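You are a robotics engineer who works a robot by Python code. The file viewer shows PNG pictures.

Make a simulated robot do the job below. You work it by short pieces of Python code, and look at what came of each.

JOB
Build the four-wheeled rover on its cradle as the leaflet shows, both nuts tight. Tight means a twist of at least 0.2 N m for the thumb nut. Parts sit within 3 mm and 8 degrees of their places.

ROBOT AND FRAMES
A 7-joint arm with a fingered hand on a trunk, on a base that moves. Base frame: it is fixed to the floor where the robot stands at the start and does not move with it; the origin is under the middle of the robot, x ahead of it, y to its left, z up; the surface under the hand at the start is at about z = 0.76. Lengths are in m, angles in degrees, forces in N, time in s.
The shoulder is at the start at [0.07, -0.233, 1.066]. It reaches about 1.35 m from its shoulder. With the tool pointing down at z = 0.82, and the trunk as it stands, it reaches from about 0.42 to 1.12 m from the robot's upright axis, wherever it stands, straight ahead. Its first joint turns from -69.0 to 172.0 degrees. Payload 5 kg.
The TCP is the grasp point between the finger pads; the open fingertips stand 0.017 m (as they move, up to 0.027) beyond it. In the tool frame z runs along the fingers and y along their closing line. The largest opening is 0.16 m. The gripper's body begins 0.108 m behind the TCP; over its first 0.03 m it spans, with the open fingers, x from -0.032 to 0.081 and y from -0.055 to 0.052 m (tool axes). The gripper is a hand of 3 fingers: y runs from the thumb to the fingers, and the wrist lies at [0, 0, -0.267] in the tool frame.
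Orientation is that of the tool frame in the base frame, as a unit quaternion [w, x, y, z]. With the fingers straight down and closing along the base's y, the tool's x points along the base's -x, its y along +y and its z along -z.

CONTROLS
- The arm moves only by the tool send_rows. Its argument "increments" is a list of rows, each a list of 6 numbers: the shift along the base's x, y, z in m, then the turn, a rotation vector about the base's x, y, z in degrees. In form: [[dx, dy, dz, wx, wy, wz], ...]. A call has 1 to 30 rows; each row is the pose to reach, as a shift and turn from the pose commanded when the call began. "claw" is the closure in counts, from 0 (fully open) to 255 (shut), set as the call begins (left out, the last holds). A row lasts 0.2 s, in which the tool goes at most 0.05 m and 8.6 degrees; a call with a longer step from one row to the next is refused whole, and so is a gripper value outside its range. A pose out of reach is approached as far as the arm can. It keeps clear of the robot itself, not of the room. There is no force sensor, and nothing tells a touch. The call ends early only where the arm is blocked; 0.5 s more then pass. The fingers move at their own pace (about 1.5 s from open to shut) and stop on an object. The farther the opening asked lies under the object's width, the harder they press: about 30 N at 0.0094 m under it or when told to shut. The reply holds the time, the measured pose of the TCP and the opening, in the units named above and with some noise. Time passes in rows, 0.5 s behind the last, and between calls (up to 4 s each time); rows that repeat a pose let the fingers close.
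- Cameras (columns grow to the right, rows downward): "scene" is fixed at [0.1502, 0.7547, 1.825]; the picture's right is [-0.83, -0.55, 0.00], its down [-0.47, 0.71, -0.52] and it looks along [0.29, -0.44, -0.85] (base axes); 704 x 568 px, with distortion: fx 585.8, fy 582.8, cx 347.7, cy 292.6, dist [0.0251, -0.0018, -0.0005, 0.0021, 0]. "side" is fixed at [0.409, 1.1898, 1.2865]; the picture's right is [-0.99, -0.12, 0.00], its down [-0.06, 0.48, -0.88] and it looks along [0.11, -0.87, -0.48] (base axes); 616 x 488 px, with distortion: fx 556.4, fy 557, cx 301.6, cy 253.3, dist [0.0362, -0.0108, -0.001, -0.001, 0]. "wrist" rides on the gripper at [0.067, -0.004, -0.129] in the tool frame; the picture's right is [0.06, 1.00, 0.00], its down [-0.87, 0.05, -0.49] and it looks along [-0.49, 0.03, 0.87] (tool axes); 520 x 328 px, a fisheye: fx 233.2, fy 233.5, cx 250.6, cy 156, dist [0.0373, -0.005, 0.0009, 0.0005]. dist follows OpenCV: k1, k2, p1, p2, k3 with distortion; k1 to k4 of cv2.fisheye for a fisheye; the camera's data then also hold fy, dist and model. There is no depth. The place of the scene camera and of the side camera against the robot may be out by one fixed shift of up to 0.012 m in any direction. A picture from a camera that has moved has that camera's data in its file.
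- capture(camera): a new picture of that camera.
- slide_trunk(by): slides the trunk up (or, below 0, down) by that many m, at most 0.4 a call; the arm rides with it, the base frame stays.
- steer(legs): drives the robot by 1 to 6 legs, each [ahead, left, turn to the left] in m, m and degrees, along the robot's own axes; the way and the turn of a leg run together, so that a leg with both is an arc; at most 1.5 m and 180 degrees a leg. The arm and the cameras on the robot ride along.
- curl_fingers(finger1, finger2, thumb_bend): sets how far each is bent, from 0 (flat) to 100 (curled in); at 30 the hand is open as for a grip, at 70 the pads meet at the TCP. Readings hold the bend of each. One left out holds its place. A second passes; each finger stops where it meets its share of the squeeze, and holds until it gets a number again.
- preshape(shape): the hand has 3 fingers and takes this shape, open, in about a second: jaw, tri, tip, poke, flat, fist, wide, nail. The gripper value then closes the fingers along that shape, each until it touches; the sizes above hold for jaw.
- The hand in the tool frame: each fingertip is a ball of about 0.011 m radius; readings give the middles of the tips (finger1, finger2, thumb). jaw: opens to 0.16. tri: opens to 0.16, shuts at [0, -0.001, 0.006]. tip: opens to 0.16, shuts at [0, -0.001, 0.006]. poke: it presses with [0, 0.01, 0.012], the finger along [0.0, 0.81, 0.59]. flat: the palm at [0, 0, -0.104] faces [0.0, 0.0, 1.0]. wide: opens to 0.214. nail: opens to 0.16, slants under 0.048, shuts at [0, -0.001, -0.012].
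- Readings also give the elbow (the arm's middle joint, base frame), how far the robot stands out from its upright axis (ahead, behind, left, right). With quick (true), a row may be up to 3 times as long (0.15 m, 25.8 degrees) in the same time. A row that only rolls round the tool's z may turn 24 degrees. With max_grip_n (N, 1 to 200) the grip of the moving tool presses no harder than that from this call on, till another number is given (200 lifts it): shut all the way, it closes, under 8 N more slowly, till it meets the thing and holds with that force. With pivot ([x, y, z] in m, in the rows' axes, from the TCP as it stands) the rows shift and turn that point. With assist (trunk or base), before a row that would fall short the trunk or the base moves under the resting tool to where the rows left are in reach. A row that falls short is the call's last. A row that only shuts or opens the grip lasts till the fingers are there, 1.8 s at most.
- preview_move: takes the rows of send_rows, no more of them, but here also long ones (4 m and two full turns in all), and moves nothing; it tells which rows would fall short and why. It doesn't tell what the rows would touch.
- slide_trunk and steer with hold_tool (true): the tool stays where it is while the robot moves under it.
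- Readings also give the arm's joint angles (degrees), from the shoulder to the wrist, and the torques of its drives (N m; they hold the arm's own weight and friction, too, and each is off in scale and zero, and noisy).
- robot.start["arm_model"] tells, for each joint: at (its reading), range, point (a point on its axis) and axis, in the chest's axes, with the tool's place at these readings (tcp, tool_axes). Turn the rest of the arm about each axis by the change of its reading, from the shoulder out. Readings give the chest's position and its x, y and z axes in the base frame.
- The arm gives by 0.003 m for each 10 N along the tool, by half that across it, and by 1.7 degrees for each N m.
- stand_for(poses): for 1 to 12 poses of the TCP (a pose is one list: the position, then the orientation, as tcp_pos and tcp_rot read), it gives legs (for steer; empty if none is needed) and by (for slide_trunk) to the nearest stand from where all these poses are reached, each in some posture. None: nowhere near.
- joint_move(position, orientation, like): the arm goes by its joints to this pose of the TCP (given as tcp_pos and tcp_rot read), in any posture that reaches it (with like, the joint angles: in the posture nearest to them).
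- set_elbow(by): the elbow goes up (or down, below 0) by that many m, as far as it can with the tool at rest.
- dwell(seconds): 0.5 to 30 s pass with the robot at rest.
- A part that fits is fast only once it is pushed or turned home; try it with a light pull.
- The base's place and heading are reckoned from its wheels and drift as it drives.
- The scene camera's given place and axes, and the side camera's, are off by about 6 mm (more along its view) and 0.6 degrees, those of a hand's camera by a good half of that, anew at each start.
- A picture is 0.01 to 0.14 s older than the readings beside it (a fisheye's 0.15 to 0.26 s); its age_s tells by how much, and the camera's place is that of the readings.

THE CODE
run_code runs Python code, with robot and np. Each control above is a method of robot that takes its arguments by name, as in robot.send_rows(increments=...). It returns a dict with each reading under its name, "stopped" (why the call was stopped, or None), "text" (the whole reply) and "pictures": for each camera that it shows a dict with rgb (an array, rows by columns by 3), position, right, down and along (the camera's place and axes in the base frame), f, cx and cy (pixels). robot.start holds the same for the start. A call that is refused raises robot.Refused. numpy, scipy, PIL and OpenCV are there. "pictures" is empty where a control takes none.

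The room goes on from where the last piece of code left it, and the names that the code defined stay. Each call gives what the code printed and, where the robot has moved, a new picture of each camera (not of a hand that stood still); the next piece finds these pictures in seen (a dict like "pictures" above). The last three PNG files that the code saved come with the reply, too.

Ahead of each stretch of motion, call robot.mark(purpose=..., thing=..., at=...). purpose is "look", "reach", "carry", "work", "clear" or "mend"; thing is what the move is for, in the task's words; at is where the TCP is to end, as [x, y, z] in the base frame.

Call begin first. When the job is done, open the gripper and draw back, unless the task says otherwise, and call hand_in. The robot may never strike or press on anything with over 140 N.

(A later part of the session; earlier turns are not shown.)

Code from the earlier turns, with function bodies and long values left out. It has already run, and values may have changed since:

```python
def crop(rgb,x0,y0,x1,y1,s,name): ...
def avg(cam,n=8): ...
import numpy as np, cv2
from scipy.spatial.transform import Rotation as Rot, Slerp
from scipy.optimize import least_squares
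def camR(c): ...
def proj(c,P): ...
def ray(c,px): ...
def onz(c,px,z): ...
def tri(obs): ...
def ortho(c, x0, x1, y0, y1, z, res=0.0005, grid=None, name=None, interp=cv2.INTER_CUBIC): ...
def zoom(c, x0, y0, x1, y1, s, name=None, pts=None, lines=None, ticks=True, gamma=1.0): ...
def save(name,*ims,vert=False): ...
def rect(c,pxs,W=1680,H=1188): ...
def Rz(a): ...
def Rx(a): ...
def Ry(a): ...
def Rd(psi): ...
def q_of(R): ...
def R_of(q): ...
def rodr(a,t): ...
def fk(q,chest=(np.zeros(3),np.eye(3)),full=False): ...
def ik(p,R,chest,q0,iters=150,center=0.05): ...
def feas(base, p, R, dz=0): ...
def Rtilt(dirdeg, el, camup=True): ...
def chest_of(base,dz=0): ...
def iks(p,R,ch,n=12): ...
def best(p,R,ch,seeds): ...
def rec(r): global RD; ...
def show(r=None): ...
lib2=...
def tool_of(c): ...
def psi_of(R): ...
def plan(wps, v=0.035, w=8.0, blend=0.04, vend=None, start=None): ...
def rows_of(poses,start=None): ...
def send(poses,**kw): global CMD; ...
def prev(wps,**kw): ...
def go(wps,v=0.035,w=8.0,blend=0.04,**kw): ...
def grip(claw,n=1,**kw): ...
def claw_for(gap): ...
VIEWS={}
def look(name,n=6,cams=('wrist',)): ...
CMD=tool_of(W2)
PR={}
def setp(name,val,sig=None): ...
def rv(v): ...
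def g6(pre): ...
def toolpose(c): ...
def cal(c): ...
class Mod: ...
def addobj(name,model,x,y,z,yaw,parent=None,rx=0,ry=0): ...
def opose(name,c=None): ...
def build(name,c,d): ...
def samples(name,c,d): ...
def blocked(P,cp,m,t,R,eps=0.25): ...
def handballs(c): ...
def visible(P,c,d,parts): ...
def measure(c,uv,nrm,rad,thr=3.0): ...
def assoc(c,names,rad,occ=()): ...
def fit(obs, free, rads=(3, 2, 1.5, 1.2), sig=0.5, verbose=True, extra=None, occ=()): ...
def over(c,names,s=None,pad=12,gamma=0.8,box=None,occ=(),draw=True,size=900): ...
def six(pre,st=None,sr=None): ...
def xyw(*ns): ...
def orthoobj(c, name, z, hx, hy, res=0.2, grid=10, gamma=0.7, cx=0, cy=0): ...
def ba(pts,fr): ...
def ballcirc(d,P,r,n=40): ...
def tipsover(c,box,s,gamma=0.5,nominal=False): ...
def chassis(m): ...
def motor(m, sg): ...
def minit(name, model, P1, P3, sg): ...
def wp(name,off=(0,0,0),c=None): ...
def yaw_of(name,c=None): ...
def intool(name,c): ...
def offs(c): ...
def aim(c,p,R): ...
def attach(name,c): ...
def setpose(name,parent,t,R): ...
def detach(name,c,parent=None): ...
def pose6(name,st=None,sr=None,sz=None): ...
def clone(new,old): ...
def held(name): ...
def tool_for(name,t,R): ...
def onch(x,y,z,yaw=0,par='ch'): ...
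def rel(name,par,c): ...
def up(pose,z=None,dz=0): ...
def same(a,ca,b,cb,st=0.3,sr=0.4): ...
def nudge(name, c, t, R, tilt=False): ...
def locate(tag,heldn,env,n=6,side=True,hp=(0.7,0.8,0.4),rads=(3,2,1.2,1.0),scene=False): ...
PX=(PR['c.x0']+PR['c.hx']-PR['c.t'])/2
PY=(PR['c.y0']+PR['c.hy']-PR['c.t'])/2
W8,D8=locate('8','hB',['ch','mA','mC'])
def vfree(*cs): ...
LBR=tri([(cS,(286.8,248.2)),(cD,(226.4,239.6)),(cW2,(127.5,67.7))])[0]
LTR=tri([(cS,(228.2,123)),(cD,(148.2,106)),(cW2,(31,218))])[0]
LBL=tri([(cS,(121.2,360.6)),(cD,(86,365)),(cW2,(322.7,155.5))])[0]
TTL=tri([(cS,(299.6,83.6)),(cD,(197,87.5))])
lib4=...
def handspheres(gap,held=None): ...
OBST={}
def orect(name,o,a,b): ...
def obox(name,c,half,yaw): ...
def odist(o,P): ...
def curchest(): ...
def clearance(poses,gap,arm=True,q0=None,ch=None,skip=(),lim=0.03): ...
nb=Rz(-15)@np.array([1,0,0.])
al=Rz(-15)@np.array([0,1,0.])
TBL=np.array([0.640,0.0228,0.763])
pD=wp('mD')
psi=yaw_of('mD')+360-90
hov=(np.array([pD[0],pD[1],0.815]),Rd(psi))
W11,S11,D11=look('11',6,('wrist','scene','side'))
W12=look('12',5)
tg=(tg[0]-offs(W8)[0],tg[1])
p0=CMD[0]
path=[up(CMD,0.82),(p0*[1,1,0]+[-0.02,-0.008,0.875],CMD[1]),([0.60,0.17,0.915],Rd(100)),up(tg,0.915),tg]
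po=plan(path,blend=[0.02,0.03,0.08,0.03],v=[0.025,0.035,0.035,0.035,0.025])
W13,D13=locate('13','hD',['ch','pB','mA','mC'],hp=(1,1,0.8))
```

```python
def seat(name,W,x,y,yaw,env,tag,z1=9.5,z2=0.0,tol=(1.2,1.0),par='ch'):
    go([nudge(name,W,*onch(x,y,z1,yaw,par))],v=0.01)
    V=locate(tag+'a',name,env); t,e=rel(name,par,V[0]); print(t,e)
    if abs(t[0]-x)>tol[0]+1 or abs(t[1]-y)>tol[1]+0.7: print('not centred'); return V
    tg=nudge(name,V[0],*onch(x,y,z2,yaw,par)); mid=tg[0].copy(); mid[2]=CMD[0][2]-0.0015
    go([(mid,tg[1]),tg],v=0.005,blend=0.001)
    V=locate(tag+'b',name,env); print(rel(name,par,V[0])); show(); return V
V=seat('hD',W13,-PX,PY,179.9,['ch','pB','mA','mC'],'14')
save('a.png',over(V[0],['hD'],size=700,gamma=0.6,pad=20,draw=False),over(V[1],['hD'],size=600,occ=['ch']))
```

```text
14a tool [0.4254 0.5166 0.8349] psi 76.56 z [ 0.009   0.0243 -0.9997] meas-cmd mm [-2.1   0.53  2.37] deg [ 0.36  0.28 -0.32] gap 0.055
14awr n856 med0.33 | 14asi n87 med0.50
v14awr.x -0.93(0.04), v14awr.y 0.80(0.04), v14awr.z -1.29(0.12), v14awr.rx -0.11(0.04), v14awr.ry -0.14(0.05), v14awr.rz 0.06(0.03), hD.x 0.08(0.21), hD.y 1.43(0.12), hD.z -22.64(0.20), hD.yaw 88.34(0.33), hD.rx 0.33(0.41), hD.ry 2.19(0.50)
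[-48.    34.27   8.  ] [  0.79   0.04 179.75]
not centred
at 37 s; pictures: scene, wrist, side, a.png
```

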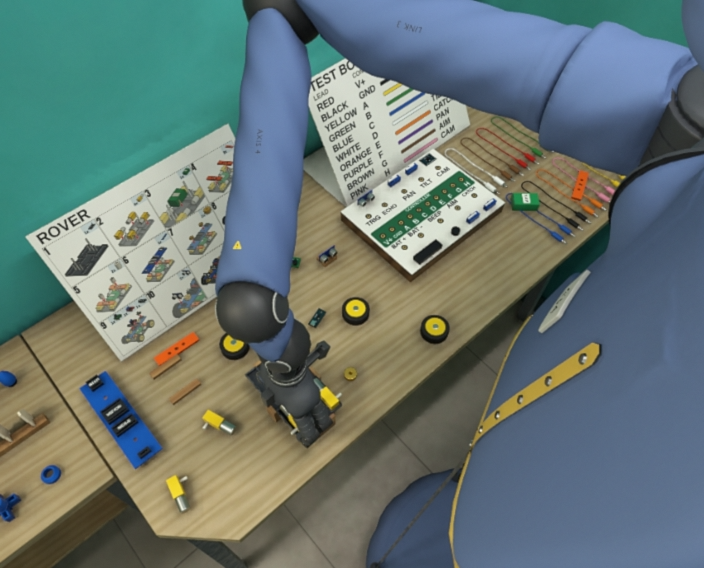

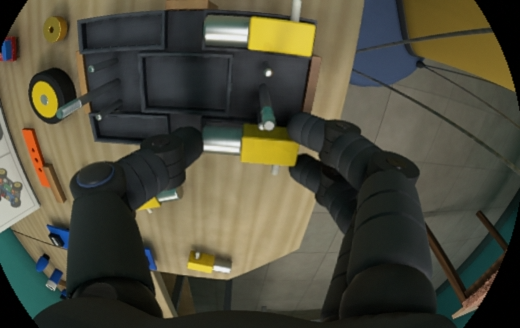

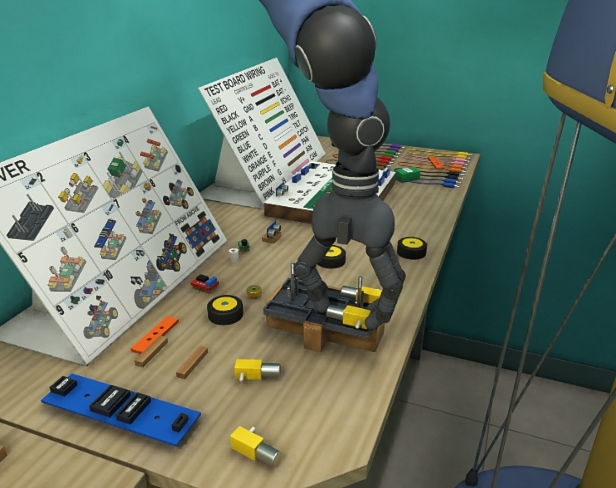

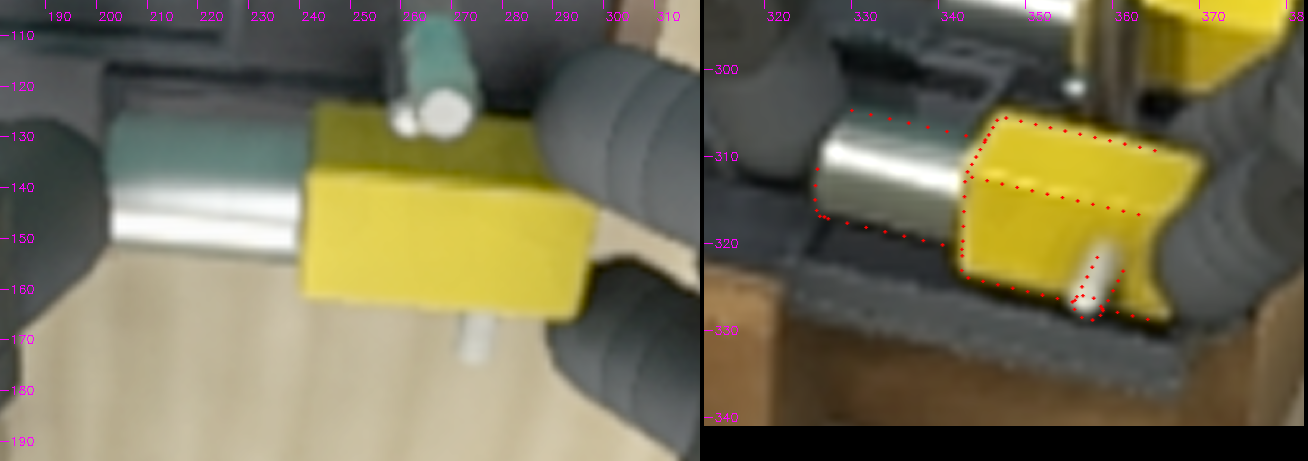

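```python
W15,D15=locate('15','hD',['ch','pB','mA','mC']); print(rel('hD','ch',W15))
print(np.abs(W15['rgb'].astype(float)-V[0]['rgb']).mean(), W15['age_s'],V[0]['age_s'],D15['age_s'])
for n in ['3','4','5','7','8','9','10','13','14a']:
    c=VIEWS[n+'wr']; p,R=toolpose(c); r=c['rd']; print(n,'vis-cmd',np.round((p-r['cmd'][0])*1e3,1),'cam-cmd',np.round((c['tool0'][0]-r['cmd'][0])*1e3,1),'tcp-cmd',np.round((r['tcp_pos']-r['cmd'][0])*1e3,1),r['chest position'],c['age_s'])
```

```text
15 tool [0.4254 0.5166 0.8349] psi 76.56 z [ 0.009   0.0243 -0.9997] meas-cmd mm [-2.1   0.53  2.37] deg [ 0.36  0.28 -0.32] gap 0.055
15wr n853 med0.33 | 15si n87 med0.35
v15wr.x -0.92(0.04), v15wr.y 0.81(0.04), v15wr.z -1.35(0.12), v15wr.rx -0.11(0.04), v15wr.ry -0.16(0.05), v15wr.rz 0.05(0.03), hD.x -0.19(0.20), hD.y 1.42(0.12), hD.z -22.26(0.19), hD.yaw 88.30(0.32), hD.rx 0.26(0.40), hD.ry 2.45(0.49)
(array([-47.96,  34.  ,   8.3 ]), array([  1.04,   0.13, 179.69]))
1.2710365853658536 0.176 0.176 0.072
3 vis-cmd [-1.2  1.8 -0. ] cam-cmd [-0.5  2.4  0.6] tcp-cmd [-1.4  0.1  1.1] [-0.023, 0.4301, 1.41] 0.171
4 vis-cmd [-3.3  3.2  1.8] cam-cmd [-3.3  3.3  0.6] tcp-cmd [-3.7  1.1  1.8] [-0.0226, 0.432, 1.4117] 0.181
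5 vis-cmd [-2.2  2.7  1. ] cam-cmd [-2.1  2.4  2.4] tcp-cmd [-0.8  1.3  2.4] [-0.0226, 0.432, 1.4117] 0.177
7 vis-cmd [-2.   1.1  1. ] cam-cmd [-2.6  0.7 -0. ] tcp-cmd [-1.4  0.2  1.3] [-0.0215, 0.431, 1.4151] 0.178
8 vis-cmd [-2.8  1.1  1.4] cam-cmd [-1.1  1.5  1.7] tcp-cmd [-1.7 -0.7  2.1] [-0.022, 0.4305, 1.4155] 0.192
9 vis-cmd [-3.   1.1  4.7] cam-cmd [-1.4 -0.5  4.1] tcp-cmd [-3.1  0.2  4.1] [-0.0221, 0.4303, 1.4156] 0.173
10 vis-cmd [-2.9  1.   0.6] cam-cmd [-1.3  0.9  1.7] tcp-cmd [-1.5 -1.6  2.3] [-0.0223, 0.4297, 1.4099] 0.197
13 vis-cmd [-2.4  3.   3.4] cam-cmd [-1.9  3.1  1.3] tcp-cmd [-1.7  0.3  2.1] [-0.0213, 0.4311, 1.4149] 0.195
14a vis-cmd [-3.   1.3  1.1] cam-cmd [-2.1  0.5  2.4] tcp-cmd [-3.4 -1.3  2.8] [-0.0214, 0.4309, 1.4149] 0.176
at 37 s; pictures: none, as the robot has not moved
```

```python
lib2=lib2.replace("def plan(wps,v=0.035,w=8.0,blend=0.04,vend=None,start=None):","def plan(wps,v=0.035,w=8.0,blend=0.04,ease=True,start=None):").replace("    tt=np.r_[0,np.cumsum(","    if ease: f=np.minimum(f,0.0003+1.25*(np.cumsum(d_eff[::-1])[::-1]-d_eff/2))\n    tt=np.r_[0,np.cumsum(").replace("def go(wps,v=0.035,w=8.0,blend=0.04,**kw):\n    return send(plan(wps,v=v,w=w,blend=blend),**kw)","def go(wps,v=0.035,w=8.0,blend=0.04,ease=True,**kw):\n    return send(plan(wps,v=v,w=w,blend=blend,ease=ease),**kw)").replace("N=200","N=600").replace("VIEWS={}","VIEWS=globals().get('VIEWS',{})").replace("HE_R=None","HE_R=globals().get('HE_R')")
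open('lib2.py','w').write(lib2); exec(lib2)
print([round(float(p[0][2]-CMD[0][2])*1e3,1) for p in plan([up(CMD,dz=0.08)])])
tg=nudge('hD',W15,*onch(-PX,PY,0.3,179.9)); mid=tg[0].copy(); mid[2]=CMD[0][2]
go([(mid,tg[1]),tg],v=0.006,blend=0.001)
W16,D16=locate('16','hD',['ch','pB','mA','mC']); print(rel('hD','ch',W16),offs(W16)[0]*1e3); show()
save('a.png',over(W16,['hD'],size=700,gamma=0.6,pad=20,draw=False),over(D16,['hD'],size=600,occ=['ch']))
```

```text
[10.0, 33.6, 61.5, 73.9, 78.1, 79.5, 80.0]
16 tool [0.4273 0.5201 0.8285] psi 77.17 z [ 0.008   0.016  -0.9998] meas-cmd mm [-1.17  1.76  3.98] deg [-0.13  0.33  0.09] gap 0.0556
16wr n855 med0.32 | 16si n73 med0.39
v16wr.x -1.58(0.04), v16wr.y -0.05(0.04), v16wr.z -0.53(0.11), v16wr.rx 0.01(0.04), v16wr.ry -0.25(0.05), v16wr.rz -0.08(0.03), hD.x -0.28(0.20), hD.y 1.37(0.13), hD.z -22.19(0.20), hD.yaw 88.25(0.32), hD.rx 0.20(0.41), hD.ry 2.90(0.52)
(array([-47.3 ,  36.71,   2.8 ]), array([   1.83,    0.33, -179.87])) [-2.7453  1.7081  3.4566]
t 37.5 stop None p [0.4263 0.5192 0.8289] psi 77.25 z [ 0.0091  0.0175 -0.9998] gap 0.0556 q [85.6, 14.2, -118.4, 124.1, -66.8, -20.7, 37.5] 
  tau [43.55, 1.56, 11.45, 3.15, -0.34, -0.64, -0.16] tips [[0.0152, 0.0336, 0.005], [-0.0146, 0.0389, 0.0077], [0.0001, -0.0396, 0.0038]] base [-0.0282, 0.4374, 7.7] chest [-0.0232, 0.4305, 1.4139]
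at 38 s; pictures: scene, wrist, side, a.png
```

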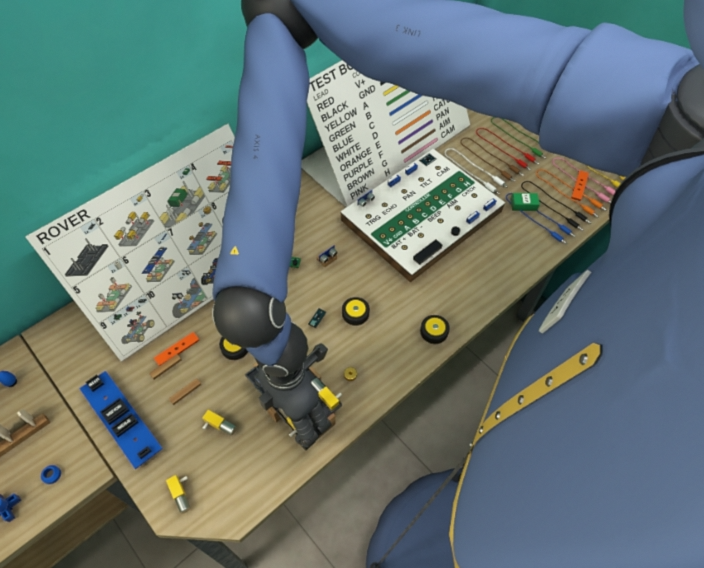

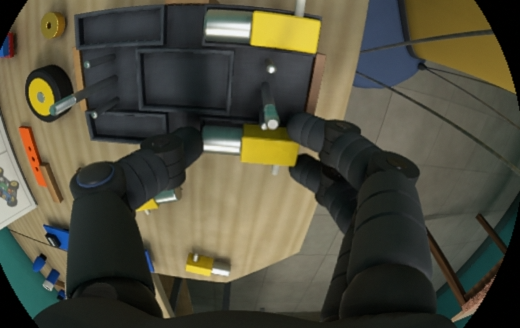

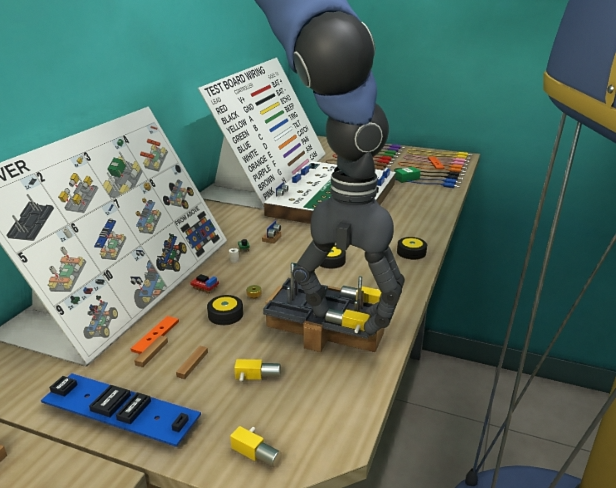

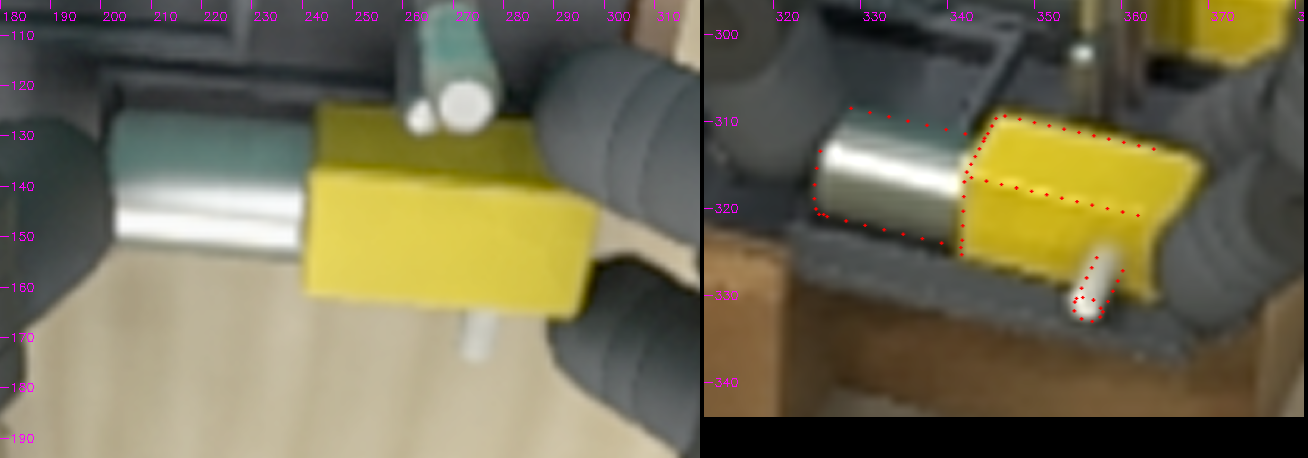

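```python
detach('hD',W16,'ch'); clone('pD','hD'); PR['pD.z']=1; PR['pD.rx']=PR['pD.ry']=0
pC=wp('mC'); psi=yaw_of('mC')+360-90; print(pC,psi)
hov=(np.array([pC[0]+0.003,pC[1]-0.002,0.815]),Rd(psi))
path=[up(CMD,0.90),([0.47,0.63,0.905],Rd(160)),(hov[0]*[1,1,0]+[0,0,0.86],Rd(psi-8)),hov]
po=plan(path,blend=[0.02,0.05,0.02]); clearance(po,0.078)
print(prev(path,blend=[0.02,0.05,0.02]))
pA=wp('mA'); print(yaw_of('mA'))
print(prev([up(CMD,0.90),([0.47,0.63,0.905],Rd(160)),([pA[0],pA[1],0.86],Rd(265)),([pA[0],pA[1],0.783],Rd(275))]))
```

```text
[0.5215 0.7306 0.7599] 243.92810026437627
{} rows 27 ik err 0.0000 margin (np.float64(15.6), 2, array([  91.,   15., -115.,  128.,  -68.,  -15.,   40.])) q end [  89.   -5. -119.   95.  -61.   -4. -137.]
every row is in reach
fingertips at the last pose, as now bent (base frame): [[0.56, 0.727, 0.812], [0.552, 0.697, 0.81], [0.487, 0.745, 0.813]]
5.021942523663898
would fall short: row 24, 25, 26, 27, 28, 29, 30 (row 24: joint 5, 7 at its end (1 is at the shoulder); short by 0.002 m and 29.0 degrees; another posture of the arm reaches the last pose; with assist the robot looks for a place from which the rows are in reach)
fingertips at the last pose, as now bent (base frame): [[0.576, 0.61, 0.78], [0.585, 0.58, 0.778], [0.505, 0.588, 0.781]]
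at 38 s; pictures: scene, wrist, side
```

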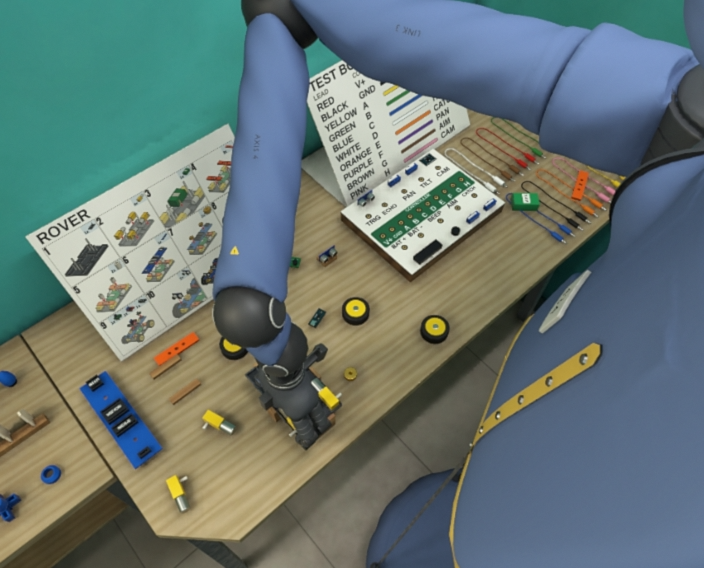

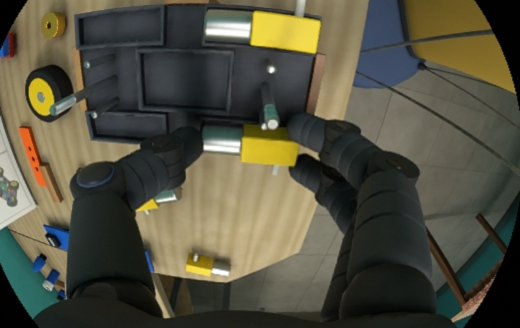

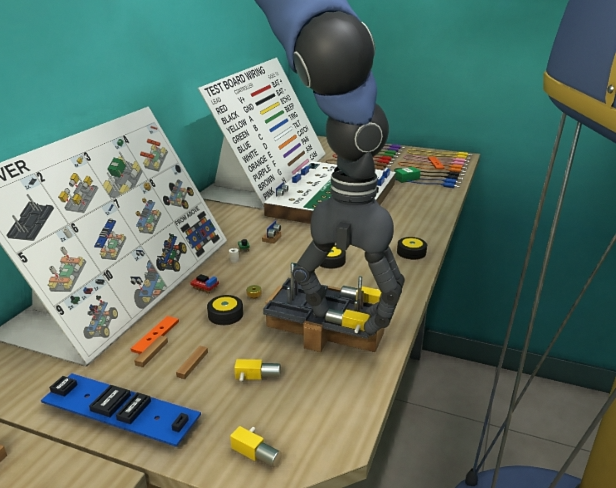

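```python
def sweep(p,R,q0,j=2,vals=None,ch=None):
    # self-motion: hold joint j at each value
    ch=ch or curchest(); out=[]; q=np.array(q0,float)
    for v in vals:
        def f(x):
            qq=np.insert(x,j,v); pp,RR=fk(qq,ch); return np.r_[pp-p,0.3*Rot.from_matrix(R@RR.T).as_rotvec()]
        s=least_squares(f,np.delete(q,j)); q=np.insert(s.x,j,v); out.append(q); print(np.round(q),'err %.4f'%np.linalg.norm(s.fun),'elbow',np.round(fk(q,ch,True)[2][3],3))
    return out
print(RD['elbow'])
sweep(np.array([pA[0],pA[1],0.783]),Rd(275),[89,0,-119,105,-61,-4,-165],vals=[-145,-135,-125,-115,-105,-95]);
print(); sweep(onch(PX,-PY,24)[0],Rd(255.2),[89,10,-119,115,-61,-4,-165],vals=[-135,-125,-115,-105]);
print(); sweep(onch(PX,PY,24)[0],Rd(255.2),[89,10,-119,115,-61,-4,-165],vals=[-135,-125,-115,-105]);
```

```text
[0.6335, 0.1849, 1.3531]
[ 102.   -6. -145.  106.  -33.   -1. -162.] err 0.0000 elbow [0.607 0.369 1.501]
[  96.    1. -135.  105.  -45.   -5. -168.] err 0.0000 elbow [0.628 0.304 1.446]
[  89.    7. -125.  104.  -56.   -9. -173.] err 0.0000 elbow [0.634 0.253 1.384]
[  82.   11. -115.  103.  -66.  -13. -176.] err 0.0000 elbow [0.628 0.214 1.321]
[  75.   14. -105.  102.  -75.  -18. -180.] err 0.0000 elbow [0.613 0.188 1.258]
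[  67.   15.  -95.  101.  -83.  -24. -182.] err 0.0000 elbow [0.591 0.173 1.198]

[  98.   19. -135.  123.  -49.  -15. -152.] err 0.0000 elbow [0.628 0.126 1.462]
[  91.   25. -125.  123.  -59.  -17. -155.] err 0.0000 elbow [0.62  0.077 1.401]
[  83.   29. -115.  122.  -69.  -19. -156.] err 0.0000 elbow [0.605 0.043 1.342]
[  76.   31. -105.  122.  -77.  -22. -158.] err 0.0000 elbow [0.586 0.02  1.284]

[  99.   11. -135.  117.  -47.  -10. -148.] err 0.0000 elbow [0.633 0.208 1.479]
[  92.   17. -125.  117.  -58.  -13. -152.] err 0.0000 elbow [0.633 0.155 1.415]
[  85.   21. -115.  116.  -68.  -16. -154.] err 0.0000 elbow [0.625 0.118 1.351]
[  77.   24. -105.  115.  -77.  -19. -156.] err 0.0000 elbow [0.609 0.093 1.288]
at 38 s; pictures: none, as the robot has not moved
```

```python
robot.mark(purpose='clear',thing='second motor',at=[float(CMD[0][0]),float(CMD[0][1]),0.90])
grip(claw_for(0.068))
k=next(i for i,p in enumerate(po) if p[0][2]>0.885)
robot.mark(purpose='reach',thing='third motor',at=[float(pC[0]),float(pC[1]),0.783])
send(po,claw=claw_for(0.072)); show()
W17,D17=look('17',6,('wrist','side'))
fit([(W17,['mC','mA'])],vfree(W17),rads=(5,3,1.5,1),verbose=2)
fit([(D17,['pD'])],pose6('pD',1.5,1.5),rads=(2,1.2,1),occ=['ch'])
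print(intool('mC',W17),offs(W17)[0]*1e3)
save('a.png',over(W17,['mC'],size=700,pad=30),over(D17,['pD','pB'],size=700,occ=['ch']))
```

```text
t 45.0 stop None p [0.5223 0.7289 0.8169] psi -116.24 z [ 0.0017  0.0011 -1.    ] gap 0.0722 q [94.5, -8.0, -125.5, 96.8, -53.7, 0.1, -132.4] 
  tau [51.21, 3.17, 14.23, -1.34, -0.14, -0.25, -0.2] tips [[0.0142, 0.0464, 0.0068], [-0.0147, 0.0458, 0.0072], [0.0001, -0.0476, 0.0047]] base [-0.0282, 0.4374, 7.7] chest [-0.0227, 0.4343, 1.4096]
17 tool [0.5234 0.7283 0.8167] psi -116.24 z [-0.0006 -0.0007 -1.    ] meas-cmd mm [-1.06 -0.31  1.66] deg [-0.04  0.04 -0.17] gap 0.0722
17wr n159 med0.20
v17wr.x -0.32(0.13), v17wr.y 0.20(0.19), v17wr.z -0.65(0.45), v17wr.rx 0.04(0.11), v17wr.ry -0.00(0.12), v17wr.rz -0.04(0.08)
17si n105 med0.26
pD.x -47.00(0.46), pD.y 36.38(1.19), pD.z 1.67(0.87), pD.yaw -180.27(0.91), pD.rx -0.54(0.95), pD.ry -0.42(0.84)
(array([ -1.1954,  -2.3565, -56.0771]), array([ 0.0179, -0.0276, 90.2071])) [-1.3844 -0.1113  1.013 ]
at 45 s; pictures: scene, wrist, side, a.png
```

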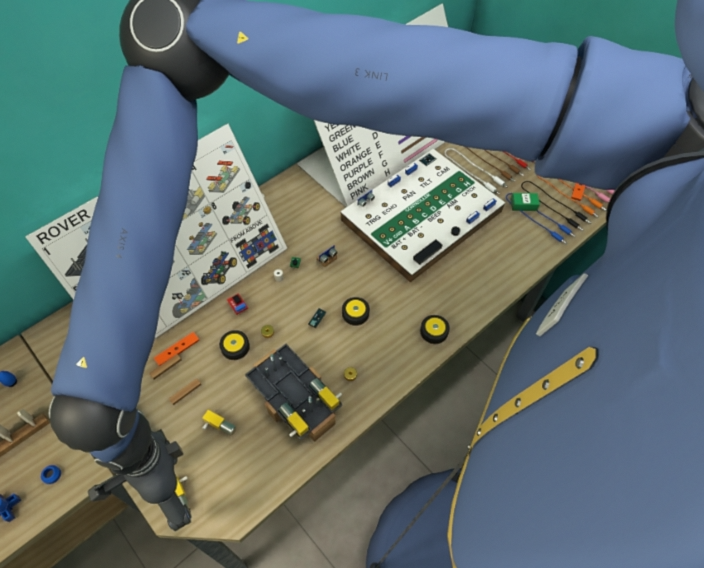

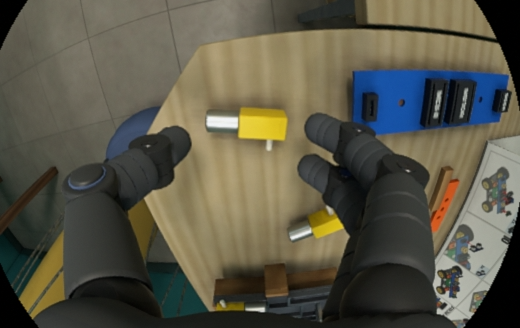

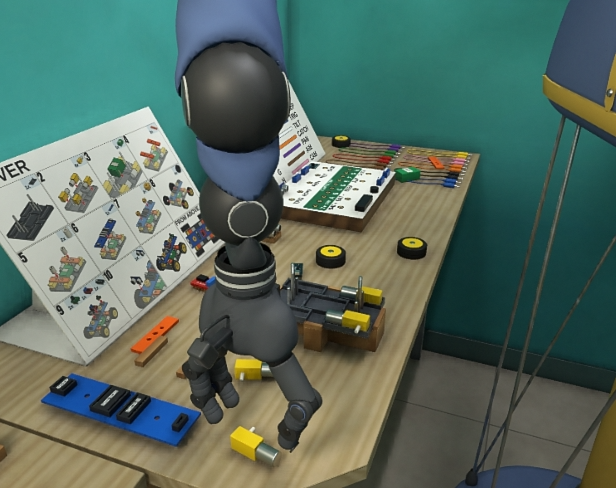

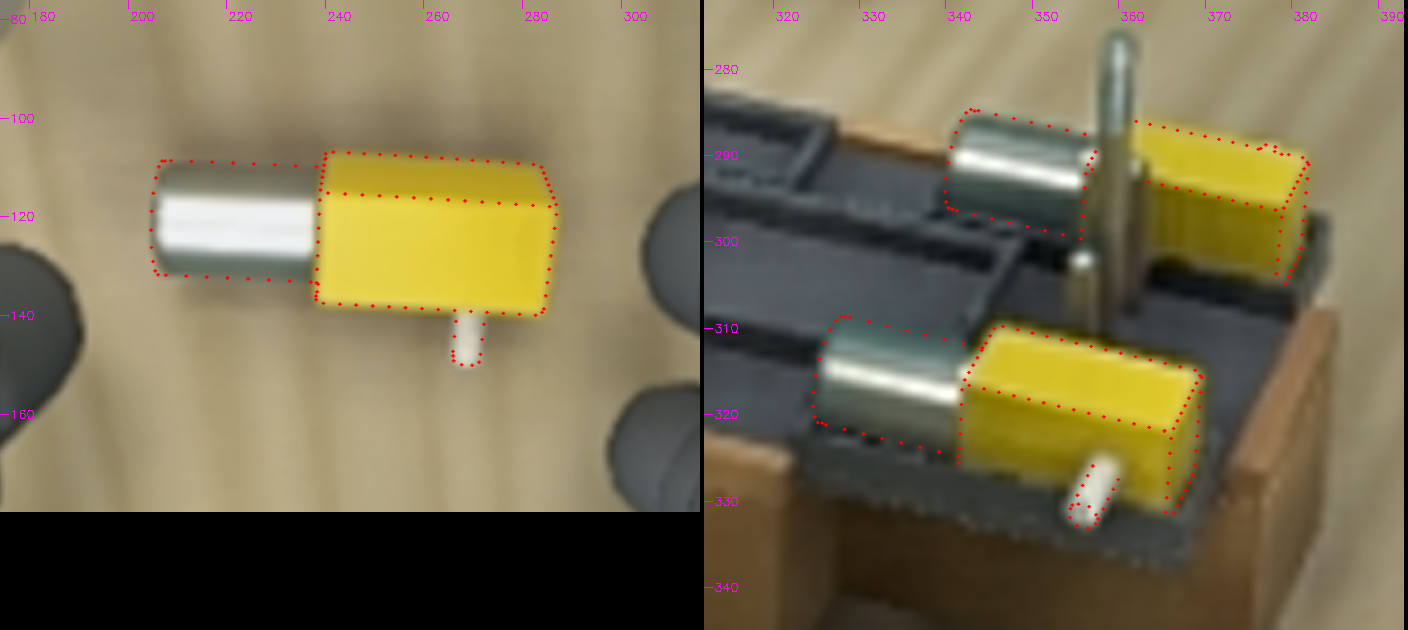

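```python
def pickmotor(m,h,W,tag):
    go([aim(W,wp(m,(-0.7,0,23.3)),Rd(yaw_of(m)-90))],v=0.02)
    grip(255,max_grip_n=10); show()
    Wg=look(tag,5); clone(h,m); attach(h,Wg); fit([(Wg,[h])],pose6(h,2,0.7,1),rads=(4,2,1.2))
    PR[h+'.rx']=0; PR[h+'.ry']=0.3
    assert 0.05<RD['finger_gap']<0.06
pickmotor('mC','hC',W17,'18')
tg=tool_for('hC',*onch(PX,-PY,12,0)); tg=(tg[0]-np.array([-0.002,0.0005,0.001]),tg[1])
path=[up(CMD,0.915),up(tg,0.915),tg]
po=plan(path,blend=[0.07,0.03],v=[0.035,0.035,0.025]); clearance(po,0.056)
robot.mark(purpose='carry',thing='third motor',at=[float(x) for x in tg[0]])
send(po); show()
W19,D19=locate('19','hC',['ch','pB','pD'],hp=(1,1,0.8)); print(rel('hC','ch',W19),offs(W19)[0]*1e3)
save('a.png',over(W19,['hC','ch'],size=900,gamma=0.6,box=(130,60,350,220),occ=['pB']),over(D19,['hC'],size=600,occ=['ch']))
```

```text
t 47.9 stop None p [0.5214 0.7311 0.7854] psi -115.83 z [-0.0028  0.0006 -1.    ] gap 0.0554 q [89.9, -7.6, -124.5, 93.9, -55.6, -2.5, -135.5] 
  tau [50.76, 1.31, 14.95, -0.67, -0.21, -0.09, -0.28] tips [[0.0142, 0.0359, 0.0063], [-0.0157, 0.0403, 0.0071], [0.0008, -0.0404, 0.0047]] base [-0.0282, 0.4374, 7.7] chest [-0.0229, 0.4338, 1.412]
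18 tool [0.5209 0.7315 0.7842] psi -115.81 z [-0.0013 -0.0002 -1.    ] meas-cmd mm [-1.33  0.45  2.02] deg [-0.01  0.1   0.05] gap 0.0554
18wr n103 med0.19
hC.x 0.36(0.31), hC.y 0.11(0.12), hC.z -23.45(0.49), hC.yaw 88.43(0.30), hC.rx 0.11(0.42), hC.ry -0.11(0.45)
{} rows 19 ik err 0.0000 margin (np.float64(15.8), 18, array([  90.,   27., -121.,  123.,  -63.,  -17., -156.])) q end [  90.   27. -121.  123.  -63.  -17. -156.]
t 51.9 stop None p [0.4963 0.4249 0.8395] psi -103.49 z [-0.0054 -0.0093 -0.9999] gap 0.0544 q [96.8, 21.0, -130.8, 124.2, -54.4, -14.5, -152.6] 
  tau [48.08, 0.19, 12.4, 2.82, -0.32, -0.25, -0.19] tips [[0.0156, 0.0336, 0.006], [-0.0139, 0.0404, 0.0064], [0.0008, -0.0404, 0.0047]] base [-0.0282, 0.4374, 7.7] chest [-0.0214, 0.4308, 1.4131]
19 tool [0.4981 0.4246 0.8381] psi -103.38 z [-0.0049 -0.0098 -0.9999] meas-cmd mm [-1.53 -0.82  0.73] deg [-0.27  0.21 -0.16] gap 0.0544
19wr n809 med0.32 | 19si n78 med0.24
v19wr.x -0.50(0.06), v19wr.y 0.49(0.06), v19wr.z 1.22(0.14), v19wr.rx 0.07(0.07), v19wr.ry -0.02(0.06), v19wr.rz -0.14(0.04), hC.x 0.63(0.26), hC.y 0.64(0.13), hC.z -24.28(0.36), hC.yaw 87.90(0.31), hC.rx -0.05(0.44), hC.ry -0.00(0.54)
(array([ 48.23, -37.69,  12.13]), array([-0.55,  0.17, -0.83])) [-2.0295 -0.3268  1.9541]
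at 52 s; pictures: scene, wrist, side, a.png
```

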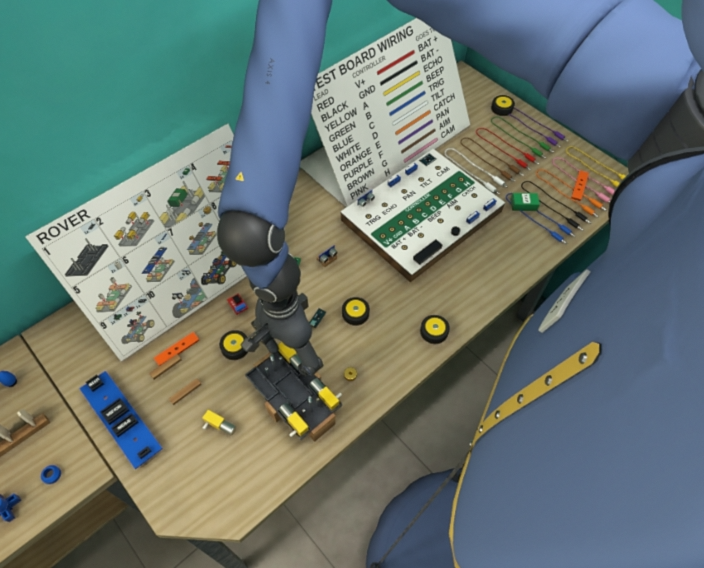

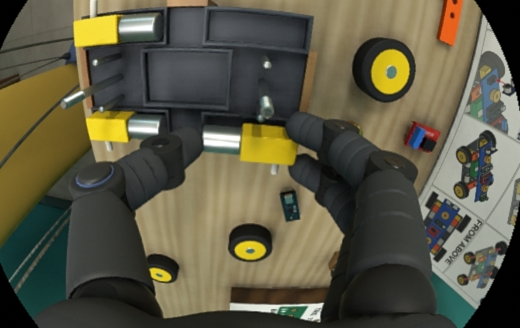

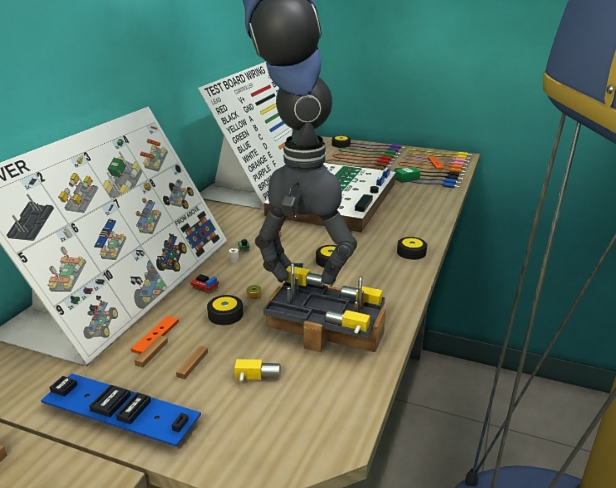

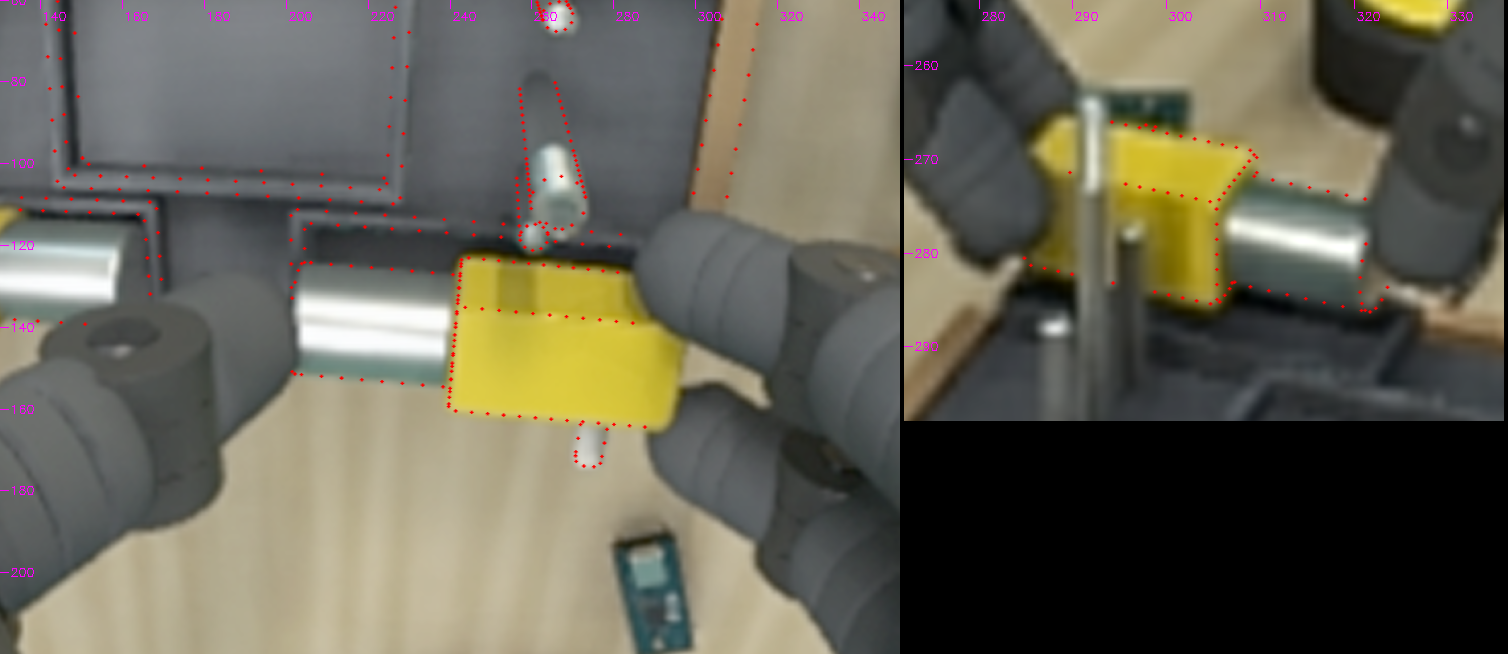

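```python
def drop(name,W,x,y,z,yaw,env,tag,par='ch',v=0.006,dzmid=-0.002):
    tg=nudge(name,W,*onch(x,y,z,yaw,par)); mid=tg[0].copy(); mid[2]=CMD[0][2]+dzmid
    go([(mid,tg[1]),tg],v=v,blend=0.001)
    V=locate(tag,name,env); print(rel(name,par,V[0]),offs(V[0])[0]*1e3); show(); return V
W20,D20=drop('hC',W19,PX,-PY,0.5,0,['ch','pB','pD'],'20')
save('a.png',over(W20,['hC'],size=700,gamma=0.6,pad=20,draw=False),over(D20,['hC'],size=600,occ=['ch']))
```

```text
20 tool [0.4979 0.4254 0.8291] psi -102.44 z [-0.0001 -0.006  -1.    ] meas-cmd mm [-1.36 -1.41  3.35] deg [-0.05 -0.06 -0.05] gap 0.0553
20wr n770 med0.33 | 20si n56 med0.17
v20wr.x -0.50(0.06), v20wr.y 1.10(0.06), v20wr.z -1.07(0.13), v20wr.rx 0.11(0.07), v20wr.ry -0.22(0.06), v20wr.rz -0.28(0.04), hC.x 0.80(0.25), hC.y 0.55(0.13), hC.z -24.09(0.29), hC.yaw 87.60(0.31), hC.rx -0.13(0.44), hC.ry -0.20(0.55)
(array([ 47.8 , -36.46,   1.01]), array([-0.37, -0.15, -0.34])) [-1.8659 -0.3072  2.2745]
t 52.9 stop None p [0.4974 0.4268 0.829 ] psi -102.50 z [-0.0006 -0.0056 -1.    ] gap 0.0553 q [95.8, 20.9, -131.2, 123.4, -53.8, -15.6, -154.2] 
  tau [45.46, 0.29, 10.37, 1.61, 0.03, -0.5, -0.29] tips [[0.0152, 0.0339, 0.0051], [-0.0139, 0.0404, 0.0064], [0.0002, -0.0402, 0.0037]] base [-0.0282, 0.4374, 7.7] chest [-0.022, 0.4319, 1.4145]
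at 53 s; pictures: scene, wrist, side, a.png
```

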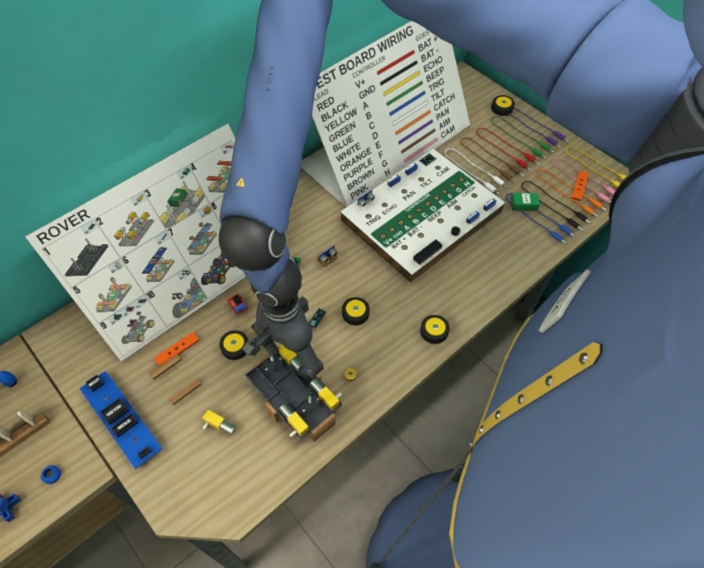

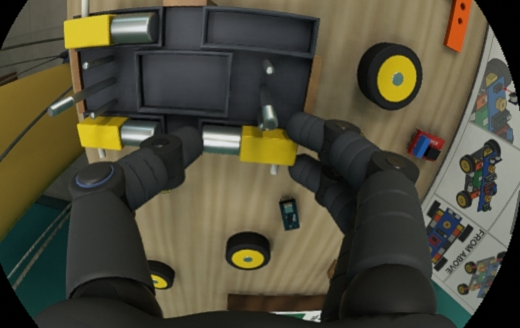

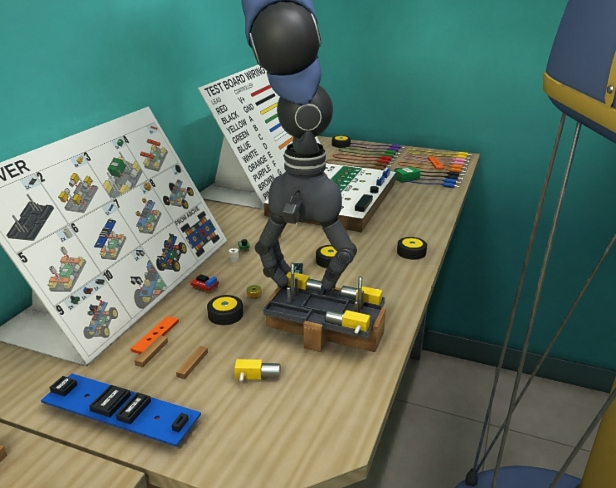

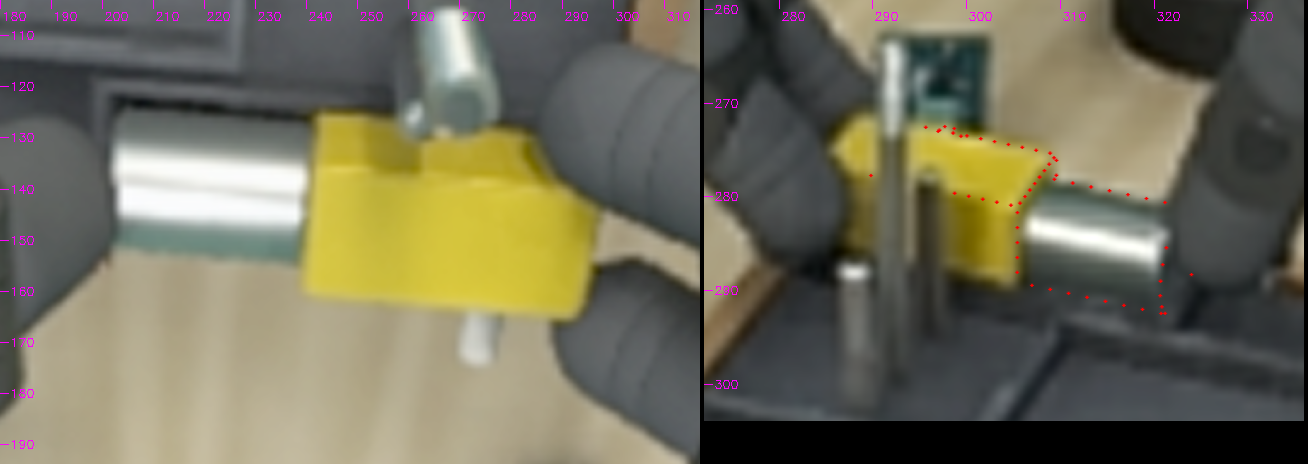

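```python
detach('hC',W20,'ch'); clone('pC','hC'); PR['pC.z']=1; PR['pC.rx']=PR['pC.ry']=0
robot.mark(purpose='clear',thing='third motor',at=[float(CMD[0][0]),float(CMD[0][1]),0.90])
grip(claw_for(0.067))
pA=wp('mA')
for psi in (275,273,271,269):
    hov=(np.array([pA[0]+0.0015,pA[1],0.815]),Rd(psi))
    path=[up(CMD,0.905),(hov[0]*[1,1,0]+[0,0,0.905],Rd(psi-5)),hov,up(hov,0.782)]
    print(psi,prev(path,blend=[0.03,0.06,0]).split('\n')[0])
```

```text
275 every row is in reach
273 every row is in reach
271 every row is in reach
269 every row is in reach
at 54 s; pictures: scene, wrist, side
```

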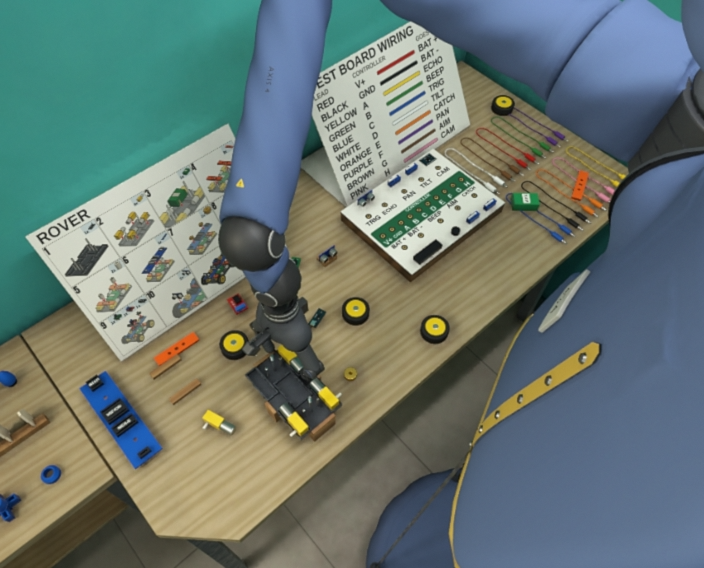

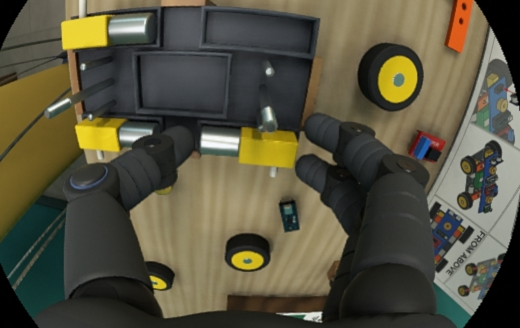

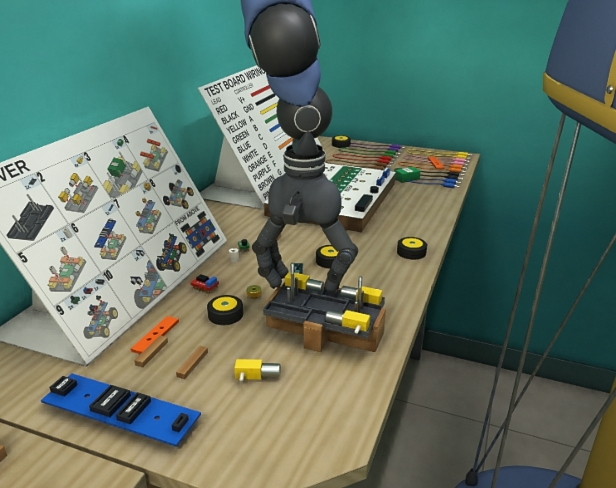

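```python
robot.mark(purpose='reach',thing='fourth motor',at=[float(pA[0]),float(pA[1]),0.783])
hov=(np.array([pA[0]+0.0015,pA[1],0.815]),Rd(274.5))
go([up(CMD,0.91),(hov[0]*[1,1,0]+[0,0,0.91],Rd(270)),hov],blend=[0.025,0.06],claw=claw_for(0.073)); show()
W21,D21=look('21',6,('wrist','side'))
fit([(W21,['mA','ch','pD'])],vfree(W21),rads=(5,3,1.5,1),verbose=2)
print(intool('mA',W21),offs(W21)[0]*1e3)
save('a.png',over(W21,['mA'],size=700,pad=30))
```

```text
t 57.3 stop None p [0.5463 0.5917 0.8179] psi -85.70 z [-0.0057 -0.0002 -1.    ] gap 0.072 q [94.7, 5.5, -127.4, 107.1, -53.2, -5.7, -168.2] 
  tau [51.53, 3.39, 13.59, 0.01, -0.21, -0.03, -0.29] tips [[0.0153, 0.0465, 0.0059], [-0.0149, 0.0456, 0.0063], [0.0004, -0.0475, 0.0054]] base [-0.0282, 0.4374, 7.7] chest [-0.0216, 0.4318, 1.4134]
21 tool [0.5466 0.5915 0.8155] psi -85.85 z [-0.0038 -0.0008 -1.    ] meas-cmd mm [-0.43 -0.78  0.52] deg [-0.05  0.22 -0.35] gap 0.072
21wr n462 med0.29
v21wr.x -0.94(0.10), v21wr.y 0.81(0.12), v21wr.z 0.95(0.24), v21wr.rx -0.01(0.09), v21wr.ry -0.02(0.09), v21wr.rz 0.00(0.05)
(array([ -0.028 ,   0.0684, -56.536 ]), array([ 0.043 , -0.2079, 90.8666])) [-1.3656  0.0274  1.4725]
at 57 s; pictures: scene, wrist, side, a.png
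```

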